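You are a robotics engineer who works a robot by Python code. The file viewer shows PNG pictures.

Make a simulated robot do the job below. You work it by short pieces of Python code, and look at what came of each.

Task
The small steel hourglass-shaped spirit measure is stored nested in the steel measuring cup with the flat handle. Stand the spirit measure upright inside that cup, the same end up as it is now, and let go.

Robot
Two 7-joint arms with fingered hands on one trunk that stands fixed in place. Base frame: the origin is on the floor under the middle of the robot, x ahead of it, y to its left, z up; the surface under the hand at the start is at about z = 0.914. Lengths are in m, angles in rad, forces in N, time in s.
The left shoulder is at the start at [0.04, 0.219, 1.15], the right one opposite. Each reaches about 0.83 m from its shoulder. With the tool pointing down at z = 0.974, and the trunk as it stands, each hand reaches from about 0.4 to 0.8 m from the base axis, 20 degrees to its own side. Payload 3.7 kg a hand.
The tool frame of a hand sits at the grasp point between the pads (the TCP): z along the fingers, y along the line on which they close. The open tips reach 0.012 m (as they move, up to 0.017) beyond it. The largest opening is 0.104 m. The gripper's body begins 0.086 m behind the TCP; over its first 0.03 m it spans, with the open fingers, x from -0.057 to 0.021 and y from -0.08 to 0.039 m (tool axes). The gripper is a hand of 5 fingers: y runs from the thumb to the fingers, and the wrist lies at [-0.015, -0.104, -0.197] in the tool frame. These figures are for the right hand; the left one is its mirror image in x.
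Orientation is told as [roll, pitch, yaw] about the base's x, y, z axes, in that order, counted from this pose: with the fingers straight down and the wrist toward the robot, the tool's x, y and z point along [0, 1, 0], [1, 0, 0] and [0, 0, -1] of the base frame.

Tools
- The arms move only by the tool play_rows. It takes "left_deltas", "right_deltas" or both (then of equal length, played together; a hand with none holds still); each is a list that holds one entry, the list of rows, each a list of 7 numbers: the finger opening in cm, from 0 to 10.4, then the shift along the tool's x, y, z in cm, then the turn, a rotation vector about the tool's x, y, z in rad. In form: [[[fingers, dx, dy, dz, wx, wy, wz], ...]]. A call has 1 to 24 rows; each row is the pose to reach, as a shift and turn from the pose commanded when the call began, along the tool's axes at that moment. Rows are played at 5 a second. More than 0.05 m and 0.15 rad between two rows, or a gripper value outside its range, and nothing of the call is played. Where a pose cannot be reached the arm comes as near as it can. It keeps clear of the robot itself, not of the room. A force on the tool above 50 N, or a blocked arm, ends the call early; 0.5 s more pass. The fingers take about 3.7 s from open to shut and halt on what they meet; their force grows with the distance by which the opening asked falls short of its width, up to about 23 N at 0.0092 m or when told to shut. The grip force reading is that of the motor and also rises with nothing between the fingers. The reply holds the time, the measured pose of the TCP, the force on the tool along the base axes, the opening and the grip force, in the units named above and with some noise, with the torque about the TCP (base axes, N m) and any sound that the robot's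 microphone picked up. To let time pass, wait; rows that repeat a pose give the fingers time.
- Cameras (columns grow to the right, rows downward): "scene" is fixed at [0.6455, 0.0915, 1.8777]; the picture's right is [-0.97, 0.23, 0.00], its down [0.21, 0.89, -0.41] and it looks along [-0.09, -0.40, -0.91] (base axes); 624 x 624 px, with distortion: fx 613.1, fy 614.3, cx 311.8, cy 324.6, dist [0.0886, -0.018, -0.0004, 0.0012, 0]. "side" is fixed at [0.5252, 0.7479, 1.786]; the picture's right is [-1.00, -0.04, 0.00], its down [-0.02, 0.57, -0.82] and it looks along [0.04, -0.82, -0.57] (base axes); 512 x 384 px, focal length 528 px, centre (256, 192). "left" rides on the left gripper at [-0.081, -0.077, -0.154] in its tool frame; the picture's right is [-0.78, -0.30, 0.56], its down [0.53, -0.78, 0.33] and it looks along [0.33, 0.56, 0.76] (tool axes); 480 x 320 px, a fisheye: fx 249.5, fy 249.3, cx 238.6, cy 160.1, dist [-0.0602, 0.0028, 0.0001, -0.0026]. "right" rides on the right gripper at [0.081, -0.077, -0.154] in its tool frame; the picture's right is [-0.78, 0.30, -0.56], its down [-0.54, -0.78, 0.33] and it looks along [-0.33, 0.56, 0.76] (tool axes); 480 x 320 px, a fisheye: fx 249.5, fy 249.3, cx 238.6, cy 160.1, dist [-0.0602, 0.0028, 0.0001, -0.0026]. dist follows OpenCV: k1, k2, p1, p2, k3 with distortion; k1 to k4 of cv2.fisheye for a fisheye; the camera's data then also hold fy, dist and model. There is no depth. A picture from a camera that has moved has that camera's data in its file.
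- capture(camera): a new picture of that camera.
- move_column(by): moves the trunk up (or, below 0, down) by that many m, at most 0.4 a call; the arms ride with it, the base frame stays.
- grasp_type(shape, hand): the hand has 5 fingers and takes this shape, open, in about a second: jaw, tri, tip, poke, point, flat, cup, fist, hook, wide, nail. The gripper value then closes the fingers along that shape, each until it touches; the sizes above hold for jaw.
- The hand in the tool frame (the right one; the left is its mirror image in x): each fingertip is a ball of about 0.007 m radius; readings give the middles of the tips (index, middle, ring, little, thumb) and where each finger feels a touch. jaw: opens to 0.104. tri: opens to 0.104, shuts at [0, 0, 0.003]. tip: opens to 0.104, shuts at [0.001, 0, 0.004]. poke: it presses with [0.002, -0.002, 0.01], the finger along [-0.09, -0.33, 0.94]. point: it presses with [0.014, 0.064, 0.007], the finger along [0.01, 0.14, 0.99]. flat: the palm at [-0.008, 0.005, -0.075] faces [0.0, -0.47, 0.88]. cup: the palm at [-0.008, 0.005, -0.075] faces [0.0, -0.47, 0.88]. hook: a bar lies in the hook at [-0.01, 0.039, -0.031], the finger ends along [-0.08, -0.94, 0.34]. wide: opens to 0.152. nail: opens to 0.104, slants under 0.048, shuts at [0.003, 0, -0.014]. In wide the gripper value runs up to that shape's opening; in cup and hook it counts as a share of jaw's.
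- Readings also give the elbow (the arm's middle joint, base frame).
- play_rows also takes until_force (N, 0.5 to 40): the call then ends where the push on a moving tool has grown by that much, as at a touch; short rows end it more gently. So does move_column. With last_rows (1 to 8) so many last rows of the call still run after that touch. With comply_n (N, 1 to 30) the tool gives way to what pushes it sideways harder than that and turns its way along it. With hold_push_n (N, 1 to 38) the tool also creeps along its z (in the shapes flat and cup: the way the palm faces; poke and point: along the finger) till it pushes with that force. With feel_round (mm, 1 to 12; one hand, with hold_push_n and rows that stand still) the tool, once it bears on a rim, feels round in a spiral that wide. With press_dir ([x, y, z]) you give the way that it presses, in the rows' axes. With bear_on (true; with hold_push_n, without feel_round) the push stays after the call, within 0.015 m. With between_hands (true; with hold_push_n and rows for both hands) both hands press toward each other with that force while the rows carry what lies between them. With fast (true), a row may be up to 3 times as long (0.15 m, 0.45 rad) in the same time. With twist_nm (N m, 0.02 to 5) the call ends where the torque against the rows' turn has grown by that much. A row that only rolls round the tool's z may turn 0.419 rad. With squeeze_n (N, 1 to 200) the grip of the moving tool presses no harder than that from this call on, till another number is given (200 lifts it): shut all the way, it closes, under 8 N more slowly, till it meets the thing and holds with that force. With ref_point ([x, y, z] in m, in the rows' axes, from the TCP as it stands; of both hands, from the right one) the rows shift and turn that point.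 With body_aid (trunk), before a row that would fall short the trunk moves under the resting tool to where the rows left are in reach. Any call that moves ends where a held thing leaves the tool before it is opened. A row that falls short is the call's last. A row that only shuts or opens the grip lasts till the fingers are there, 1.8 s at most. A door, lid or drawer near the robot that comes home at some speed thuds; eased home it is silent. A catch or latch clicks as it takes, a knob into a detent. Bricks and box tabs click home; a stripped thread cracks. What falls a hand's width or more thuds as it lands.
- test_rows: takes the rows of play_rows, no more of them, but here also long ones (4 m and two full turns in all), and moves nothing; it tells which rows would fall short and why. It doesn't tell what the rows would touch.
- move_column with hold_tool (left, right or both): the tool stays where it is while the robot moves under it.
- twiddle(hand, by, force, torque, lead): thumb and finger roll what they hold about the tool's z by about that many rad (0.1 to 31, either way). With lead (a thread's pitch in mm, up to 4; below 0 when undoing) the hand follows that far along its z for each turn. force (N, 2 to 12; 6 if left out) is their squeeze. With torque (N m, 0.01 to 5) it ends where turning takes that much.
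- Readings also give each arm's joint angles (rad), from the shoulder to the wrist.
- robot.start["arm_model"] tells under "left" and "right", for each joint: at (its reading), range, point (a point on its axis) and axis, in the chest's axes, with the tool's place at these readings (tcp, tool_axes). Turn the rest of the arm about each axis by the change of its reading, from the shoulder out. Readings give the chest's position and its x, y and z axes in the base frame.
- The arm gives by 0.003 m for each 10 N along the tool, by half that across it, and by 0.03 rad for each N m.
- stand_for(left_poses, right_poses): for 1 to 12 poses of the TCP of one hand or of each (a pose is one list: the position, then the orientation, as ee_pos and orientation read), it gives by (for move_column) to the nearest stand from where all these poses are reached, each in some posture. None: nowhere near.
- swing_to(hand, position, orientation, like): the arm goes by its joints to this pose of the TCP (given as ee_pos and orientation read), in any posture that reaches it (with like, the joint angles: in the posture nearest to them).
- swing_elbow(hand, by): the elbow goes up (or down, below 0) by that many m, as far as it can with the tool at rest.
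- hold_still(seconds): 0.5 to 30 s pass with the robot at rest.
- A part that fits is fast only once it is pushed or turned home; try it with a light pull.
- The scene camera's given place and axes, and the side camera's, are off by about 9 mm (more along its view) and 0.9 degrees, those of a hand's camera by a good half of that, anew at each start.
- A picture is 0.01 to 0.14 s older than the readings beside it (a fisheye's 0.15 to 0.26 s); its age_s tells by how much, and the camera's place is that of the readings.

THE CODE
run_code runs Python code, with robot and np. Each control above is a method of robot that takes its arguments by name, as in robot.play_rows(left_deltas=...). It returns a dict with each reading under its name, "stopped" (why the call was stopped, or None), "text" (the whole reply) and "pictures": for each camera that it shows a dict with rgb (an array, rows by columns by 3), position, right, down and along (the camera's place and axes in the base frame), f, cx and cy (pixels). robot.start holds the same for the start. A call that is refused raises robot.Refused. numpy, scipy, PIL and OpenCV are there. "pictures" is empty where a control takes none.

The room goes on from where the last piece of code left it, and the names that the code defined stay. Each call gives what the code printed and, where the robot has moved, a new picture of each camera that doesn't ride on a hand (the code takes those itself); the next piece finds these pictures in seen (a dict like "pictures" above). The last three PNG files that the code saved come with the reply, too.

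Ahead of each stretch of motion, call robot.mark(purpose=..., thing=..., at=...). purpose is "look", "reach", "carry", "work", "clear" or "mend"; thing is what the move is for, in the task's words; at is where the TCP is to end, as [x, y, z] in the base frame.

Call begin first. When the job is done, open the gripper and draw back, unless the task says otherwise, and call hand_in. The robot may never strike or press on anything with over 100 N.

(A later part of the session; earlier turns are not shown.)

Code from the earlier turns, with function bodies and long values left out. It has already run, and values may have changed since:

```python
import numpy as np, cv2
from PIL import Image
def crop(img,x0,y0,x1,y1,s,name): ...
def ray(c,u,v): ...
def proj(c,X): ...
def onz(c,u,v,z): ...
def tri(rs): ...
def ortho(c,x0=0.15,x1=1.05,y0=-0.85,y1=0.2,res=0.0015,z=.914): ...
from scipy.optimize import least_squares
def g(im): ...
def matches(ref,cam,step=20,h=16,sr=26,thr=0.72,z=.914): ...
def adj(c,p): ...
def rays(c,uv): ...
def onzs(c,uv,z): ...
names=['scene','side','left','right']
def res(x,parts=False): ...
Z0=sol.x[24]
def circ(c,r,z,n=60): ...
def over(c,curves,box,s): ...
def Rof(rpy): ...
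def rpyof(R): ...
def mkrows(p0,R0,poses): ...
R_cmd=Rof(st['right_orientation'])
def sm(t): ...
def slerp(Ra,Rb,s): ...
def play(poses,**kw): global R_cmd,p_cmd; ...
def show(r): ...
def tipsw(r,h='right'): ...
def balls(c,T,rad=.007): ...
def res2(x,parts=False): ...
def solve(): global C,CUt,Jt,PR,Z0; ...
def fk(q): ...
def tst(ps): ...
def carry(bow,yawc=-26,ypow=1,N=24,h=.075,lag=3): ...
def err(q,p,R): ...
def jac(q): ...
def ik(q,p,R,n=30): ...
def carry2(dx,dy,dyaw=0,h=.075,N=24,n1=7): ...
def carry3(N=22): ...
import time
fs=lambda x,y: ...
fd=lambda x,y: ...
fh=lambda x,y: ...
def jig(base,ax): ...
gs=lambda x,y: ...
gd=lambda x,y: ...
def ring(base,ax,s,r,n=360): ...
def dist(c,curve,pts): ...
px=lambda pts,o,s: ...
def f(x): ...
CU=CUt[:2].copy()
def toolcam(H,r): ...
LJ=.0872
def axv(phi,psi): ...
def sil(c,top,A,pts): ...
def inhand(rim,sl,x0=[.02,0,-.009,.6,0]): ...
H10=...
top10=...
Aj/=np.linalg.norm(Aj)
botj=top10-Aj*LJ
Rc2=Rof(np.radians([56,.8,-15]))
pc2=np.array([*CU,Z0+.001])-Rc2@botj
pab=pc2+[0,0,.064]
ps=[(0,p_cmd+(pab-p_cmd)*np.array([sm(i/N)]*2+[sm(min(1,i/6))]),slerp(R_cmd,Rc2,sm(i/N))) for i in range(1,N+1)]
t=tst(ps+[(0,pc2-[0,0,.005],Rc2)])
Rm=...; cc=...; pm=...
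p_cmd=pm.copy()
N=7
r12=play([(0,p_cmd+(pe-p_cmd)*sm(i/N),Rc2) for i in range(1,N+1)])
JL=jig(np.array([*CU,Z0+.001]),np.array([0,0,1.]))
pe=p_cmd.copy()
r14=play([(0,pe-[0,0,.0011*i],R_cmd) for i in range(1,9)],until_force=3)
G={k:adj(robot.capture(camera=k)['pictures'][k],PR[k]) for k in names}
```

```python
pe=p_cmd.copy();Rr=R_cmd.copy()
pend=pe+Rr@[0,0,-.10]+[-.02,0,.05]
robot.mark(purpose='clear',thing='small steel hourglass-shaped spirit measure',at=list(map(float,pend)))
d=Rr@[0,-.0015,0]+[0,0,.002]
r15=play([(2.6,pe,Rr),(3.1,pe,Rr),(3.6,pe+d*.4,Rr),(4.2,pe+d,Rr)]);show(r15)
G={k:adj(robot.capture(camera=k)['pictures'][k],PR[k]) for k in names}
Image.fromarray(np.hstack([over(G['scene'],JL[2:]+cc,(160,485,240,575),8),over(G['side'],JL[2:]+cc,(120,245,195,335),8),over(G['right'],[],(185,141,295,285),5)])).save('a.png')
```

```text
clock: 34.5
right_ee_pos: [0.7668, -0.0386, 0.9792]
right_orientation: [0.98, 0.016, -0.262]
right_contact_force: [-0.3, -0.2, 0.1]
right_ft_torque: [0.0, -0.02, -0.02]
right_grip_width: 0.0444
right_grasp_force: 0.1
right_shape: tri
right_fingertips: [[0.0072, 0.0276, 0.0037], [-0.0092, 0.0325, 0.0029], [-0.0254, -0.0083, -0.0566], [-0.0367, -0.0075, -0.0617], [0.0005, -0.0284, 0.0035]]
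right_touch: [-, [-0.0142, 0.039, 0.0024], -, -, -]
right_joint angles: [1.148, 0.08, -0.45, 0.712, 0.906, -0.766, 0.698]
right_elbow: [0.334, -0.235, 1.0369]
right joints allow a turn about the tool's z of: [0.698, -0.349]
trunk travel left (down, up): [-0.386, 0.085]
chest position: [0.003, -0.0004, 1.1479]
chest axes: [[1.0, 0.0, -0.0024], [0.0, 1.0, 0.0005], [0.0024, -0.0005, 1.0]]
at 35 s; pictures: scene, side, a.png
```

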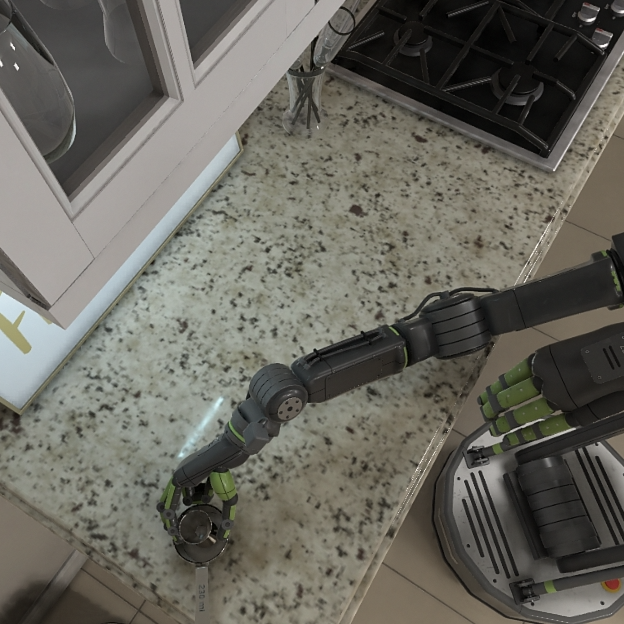

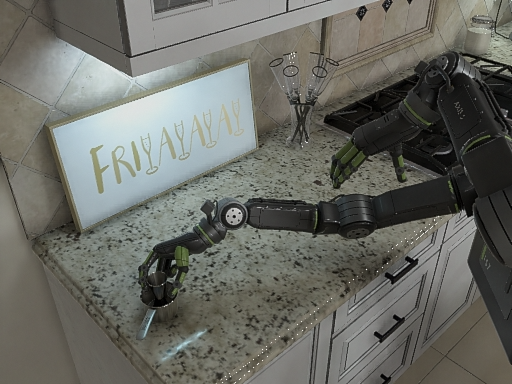

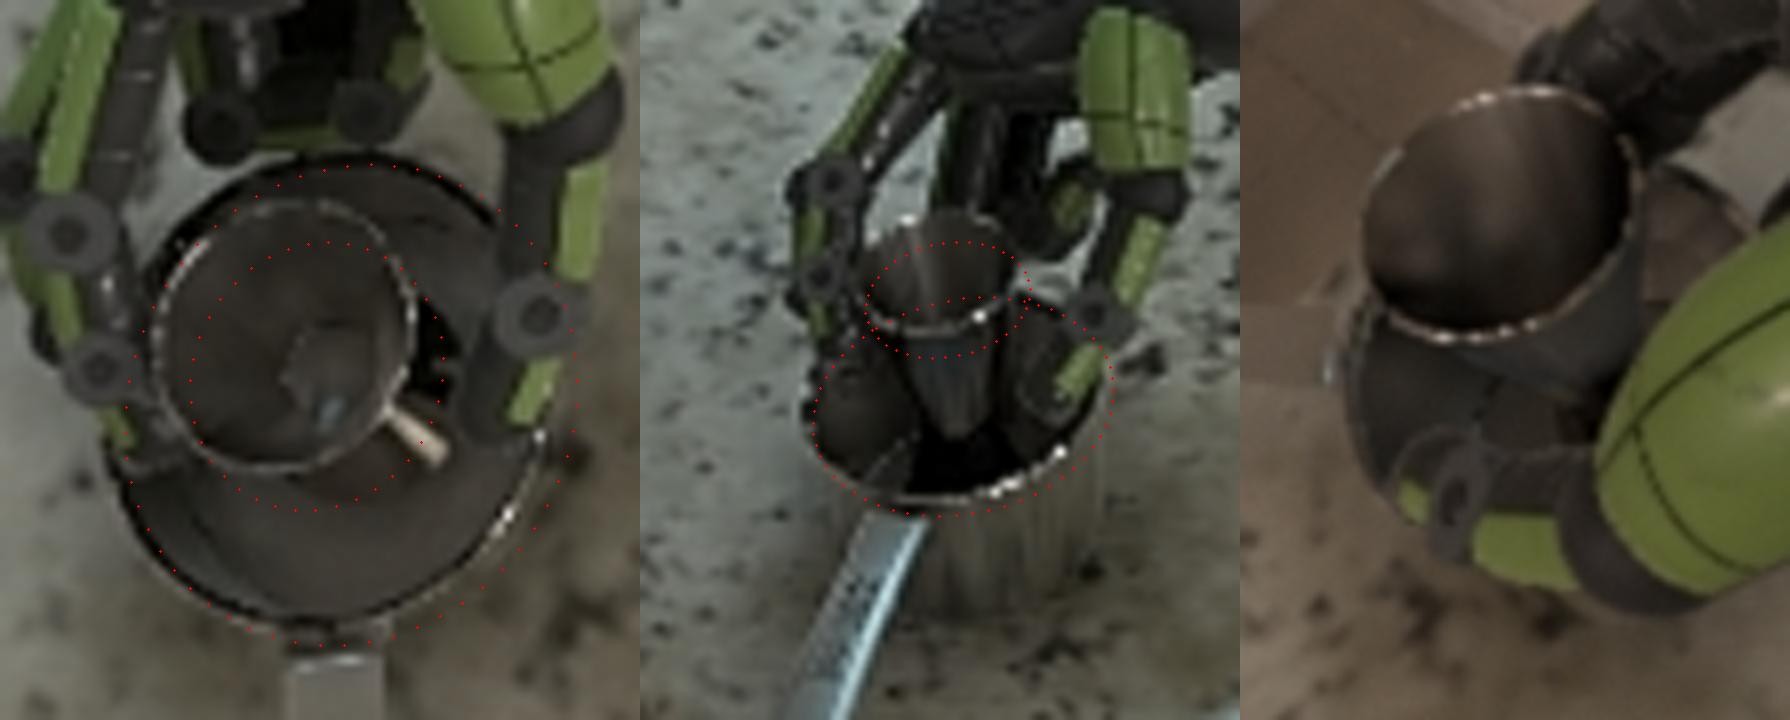

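```python
xh=np.array([.259,.966,0]);yh=np.array([.966,-.259,0]);pe=p_cmd.copy()
seq=[(4.2,4,0,0),(4.2,8,1,0),(4.8,11,2.5,0),(5.4,14,2.5,0),(6,19,2.5,0),(6.6,27,2.5,2),(7.2,40,2.5,8),(7.8,56,2,18),(8.4,73,-2,32),(9,88,-10,48),(9.6,99,-19,62),(10,106,-26,72),(10.4,108,-28,76)]
ps=[(g_,pe+(np.array([0,0,u_])+yh*y_-xh*b_)/1000,R_cmd) for g_,u_,y_,b_ in seq]
robot.mark(purpose='clear',thing='small steel hourglass-shaped spirit measure',at=list(map(float,ps[-1][1])))
t=tst(ps);print(t)
if 'every row' in t:
    r16=play(ps);show(r16)
time.sleep(1)
G={k:adj(robot.capture(camera=k)['pictures'][k],PR[k]) for k in names}
Image.fromarray(np.hstack([over(G['scene'],[],(160,485,240,575),8),over(G['side'],[],(120,255,195,345),8),over(G['left'],[],(215,45,280,135),8)])).save('a.png')
Image.fromarray(over(G['right'],[],(0,0,480,320),3)).save('b.png')
```

```text
every row is in reach
clock: 37.6
right_ee_pos: [0.7207, -0.1062, 1.0894]
right_orientation: [0.98, 0.016, -0.262]
right_contact_force: [0.0, 0.3, 0.4]
right_ft_torque: [0.03, 0.0, 0.0]
right_grip_width: 0.1026
right_grasp_force: 0.1
right_shape: tri
right_fingertips: [[0.0091, 0.058, 0.0028], [-0.0079, 0.0592, 0.0044], [-0.025, -0.0079, -0.0549], [-0.0364, -0.008, -0.0624], [0.0004, -0.06, 0.0009]]
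right_joint angles: [1.145, 0.284, -0.394, 1.143, 0.894, -1.105, 0.911]
right_elbow: [0.328, -0.3016, 1.0386]
right joints allow a turn about the tool's z of: [1.047, -1.222]
trunk travel left (down, up): [-0.386, 0.085]
chest position: [0.0031, -0.0007, 1.1479]
chest axes: [[1.0, 0.0, -0.0025], [0.0, 1.0, 0.0008], [0.0025, -0.0008, 1.0]]
at 38 s; pictures: scene, side, a.png, b.png
```

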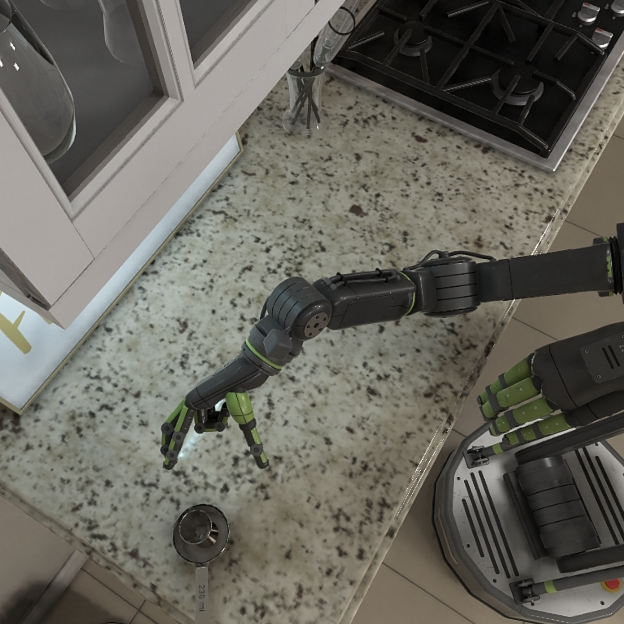

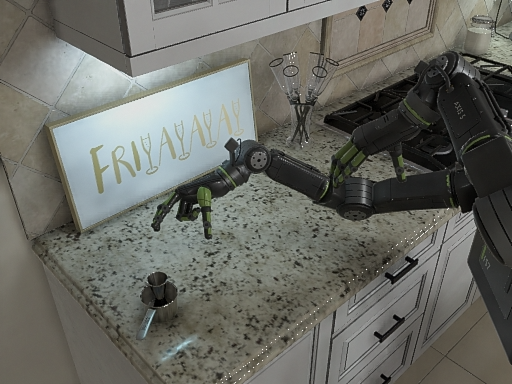

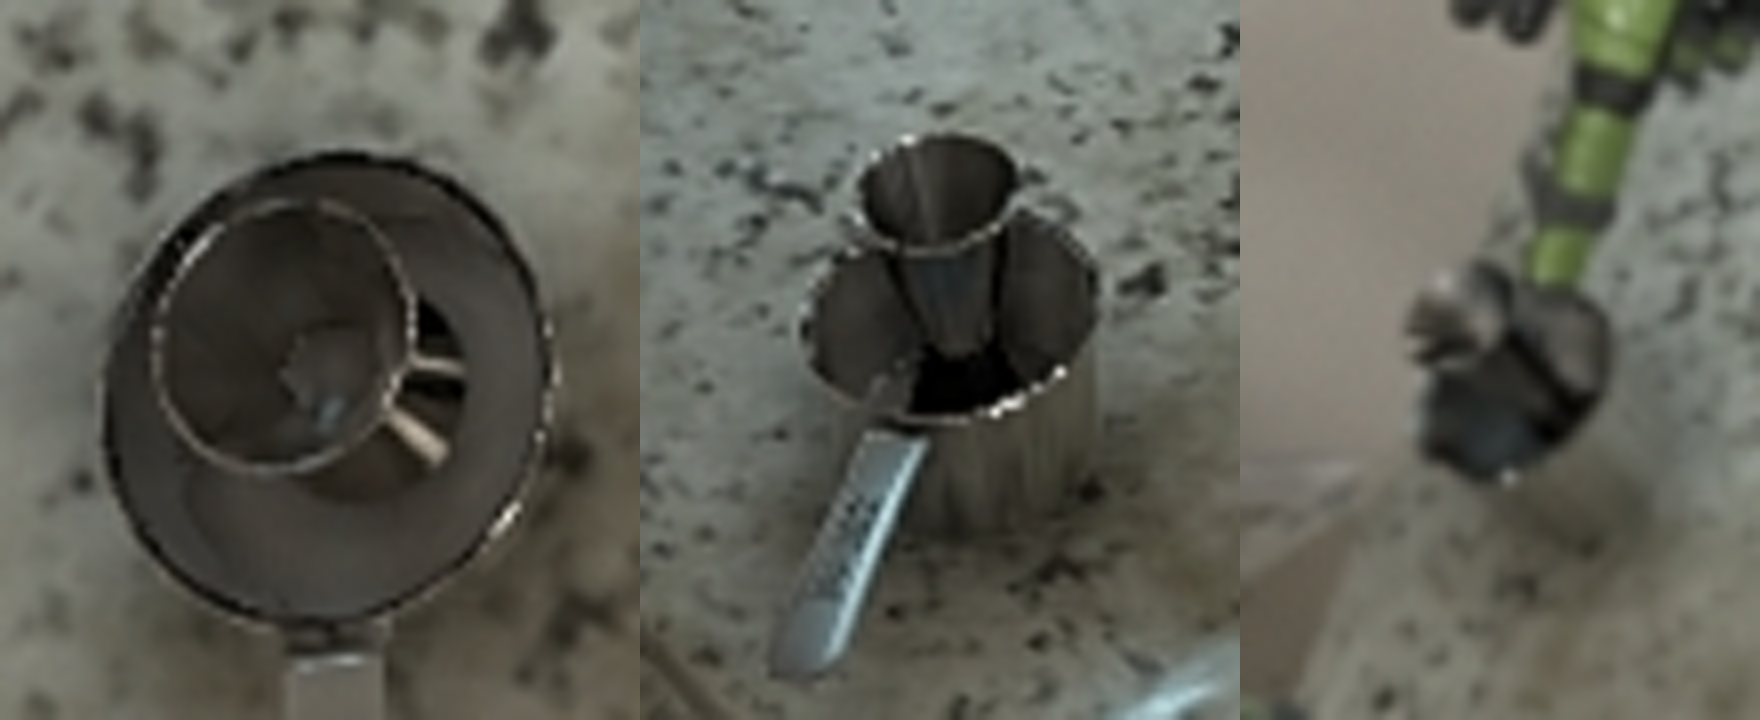

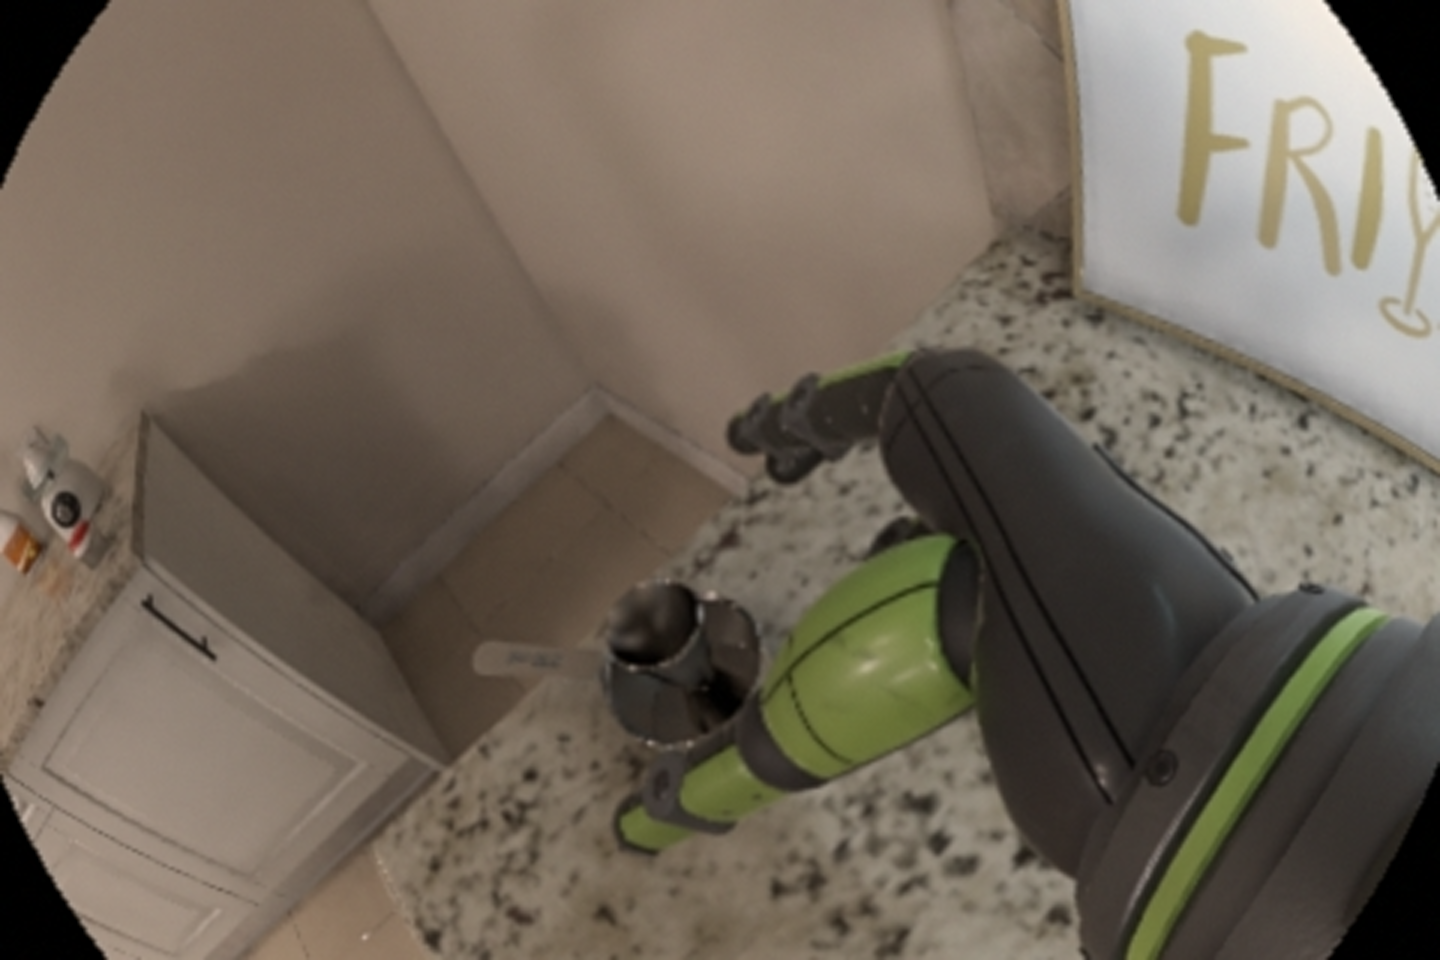

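```python
sr=px([(300,203),(380,232),(412,310),(388,410),(330,455),(265,470),(190,432),(158,350),(195,245)],(160,485),8)
dr=px(np.array([(905,141),(950,136),(1000,150),(1018,185),(985,237),(925,252),(870,235),(857,200),(875,158)])-[640,0],(120,255),8)
cr=px([(350,152),(490,205),(550,350),(505,518),(420,600),(310,625),(160,560),(104,410),(180,235)],(160,485),8)
s=least_squares(lambda x:np.concatenate([dist(G['scene'],ring(x[:3],np.array([0,0,1.]),0,x[3]),sr),dist(G['side'],ring(x[:3],np.array([0,0,1.]),0,x[3]),dr)]),[.767,-.047,1.003,.021],x_scale=.001)
print('jigger rim centre mm',s.x[:3]*1000,'diameter',s.x[3]*2000,'height over counter',(s.x[2]-Z0)*1000)
s2=least_squares(lambda x:dist(G['scene'],ring(np.array([x[0],x[1],CUt[2]]),np.array([0,0,1.]),0,x[2]),cr),[*CU,.039],x_scale=.001)
print('cup shift mm',(s2.x[:2]-CU)*1000,'jigger off cup centre',(s.x[:2]-s2.x[:2])*1000)
Image.fromarray(over(G['scene'],jig(s.x[:3]-[0,0,LJ],np.array([0,0,1.])),(160,490,240,575),10)).save('a.png')
```

```text
jigger rim centre mm [ 768.239  -47.637 1003.287] diameter 42.93822469789491 height over counter 90.49293557183746
cup shift mm [ 3.283 -3.403] jigger off cup centre [ 0.612 -4.109]
at 38 s; pictures: a.png
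```

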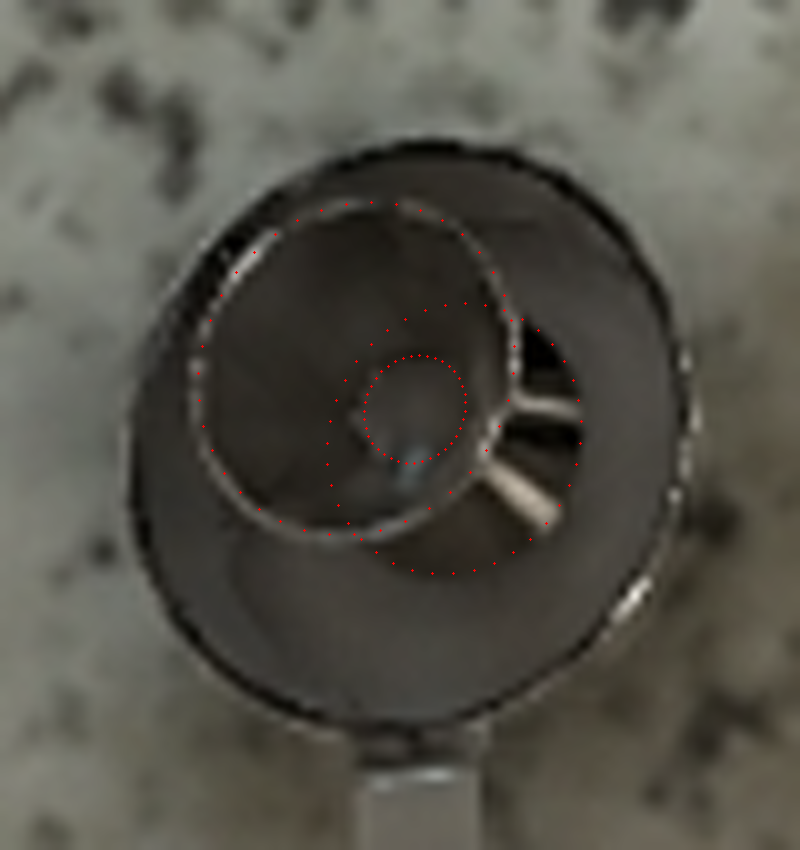

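Request:
hand_in()

```text
Handed in.
```

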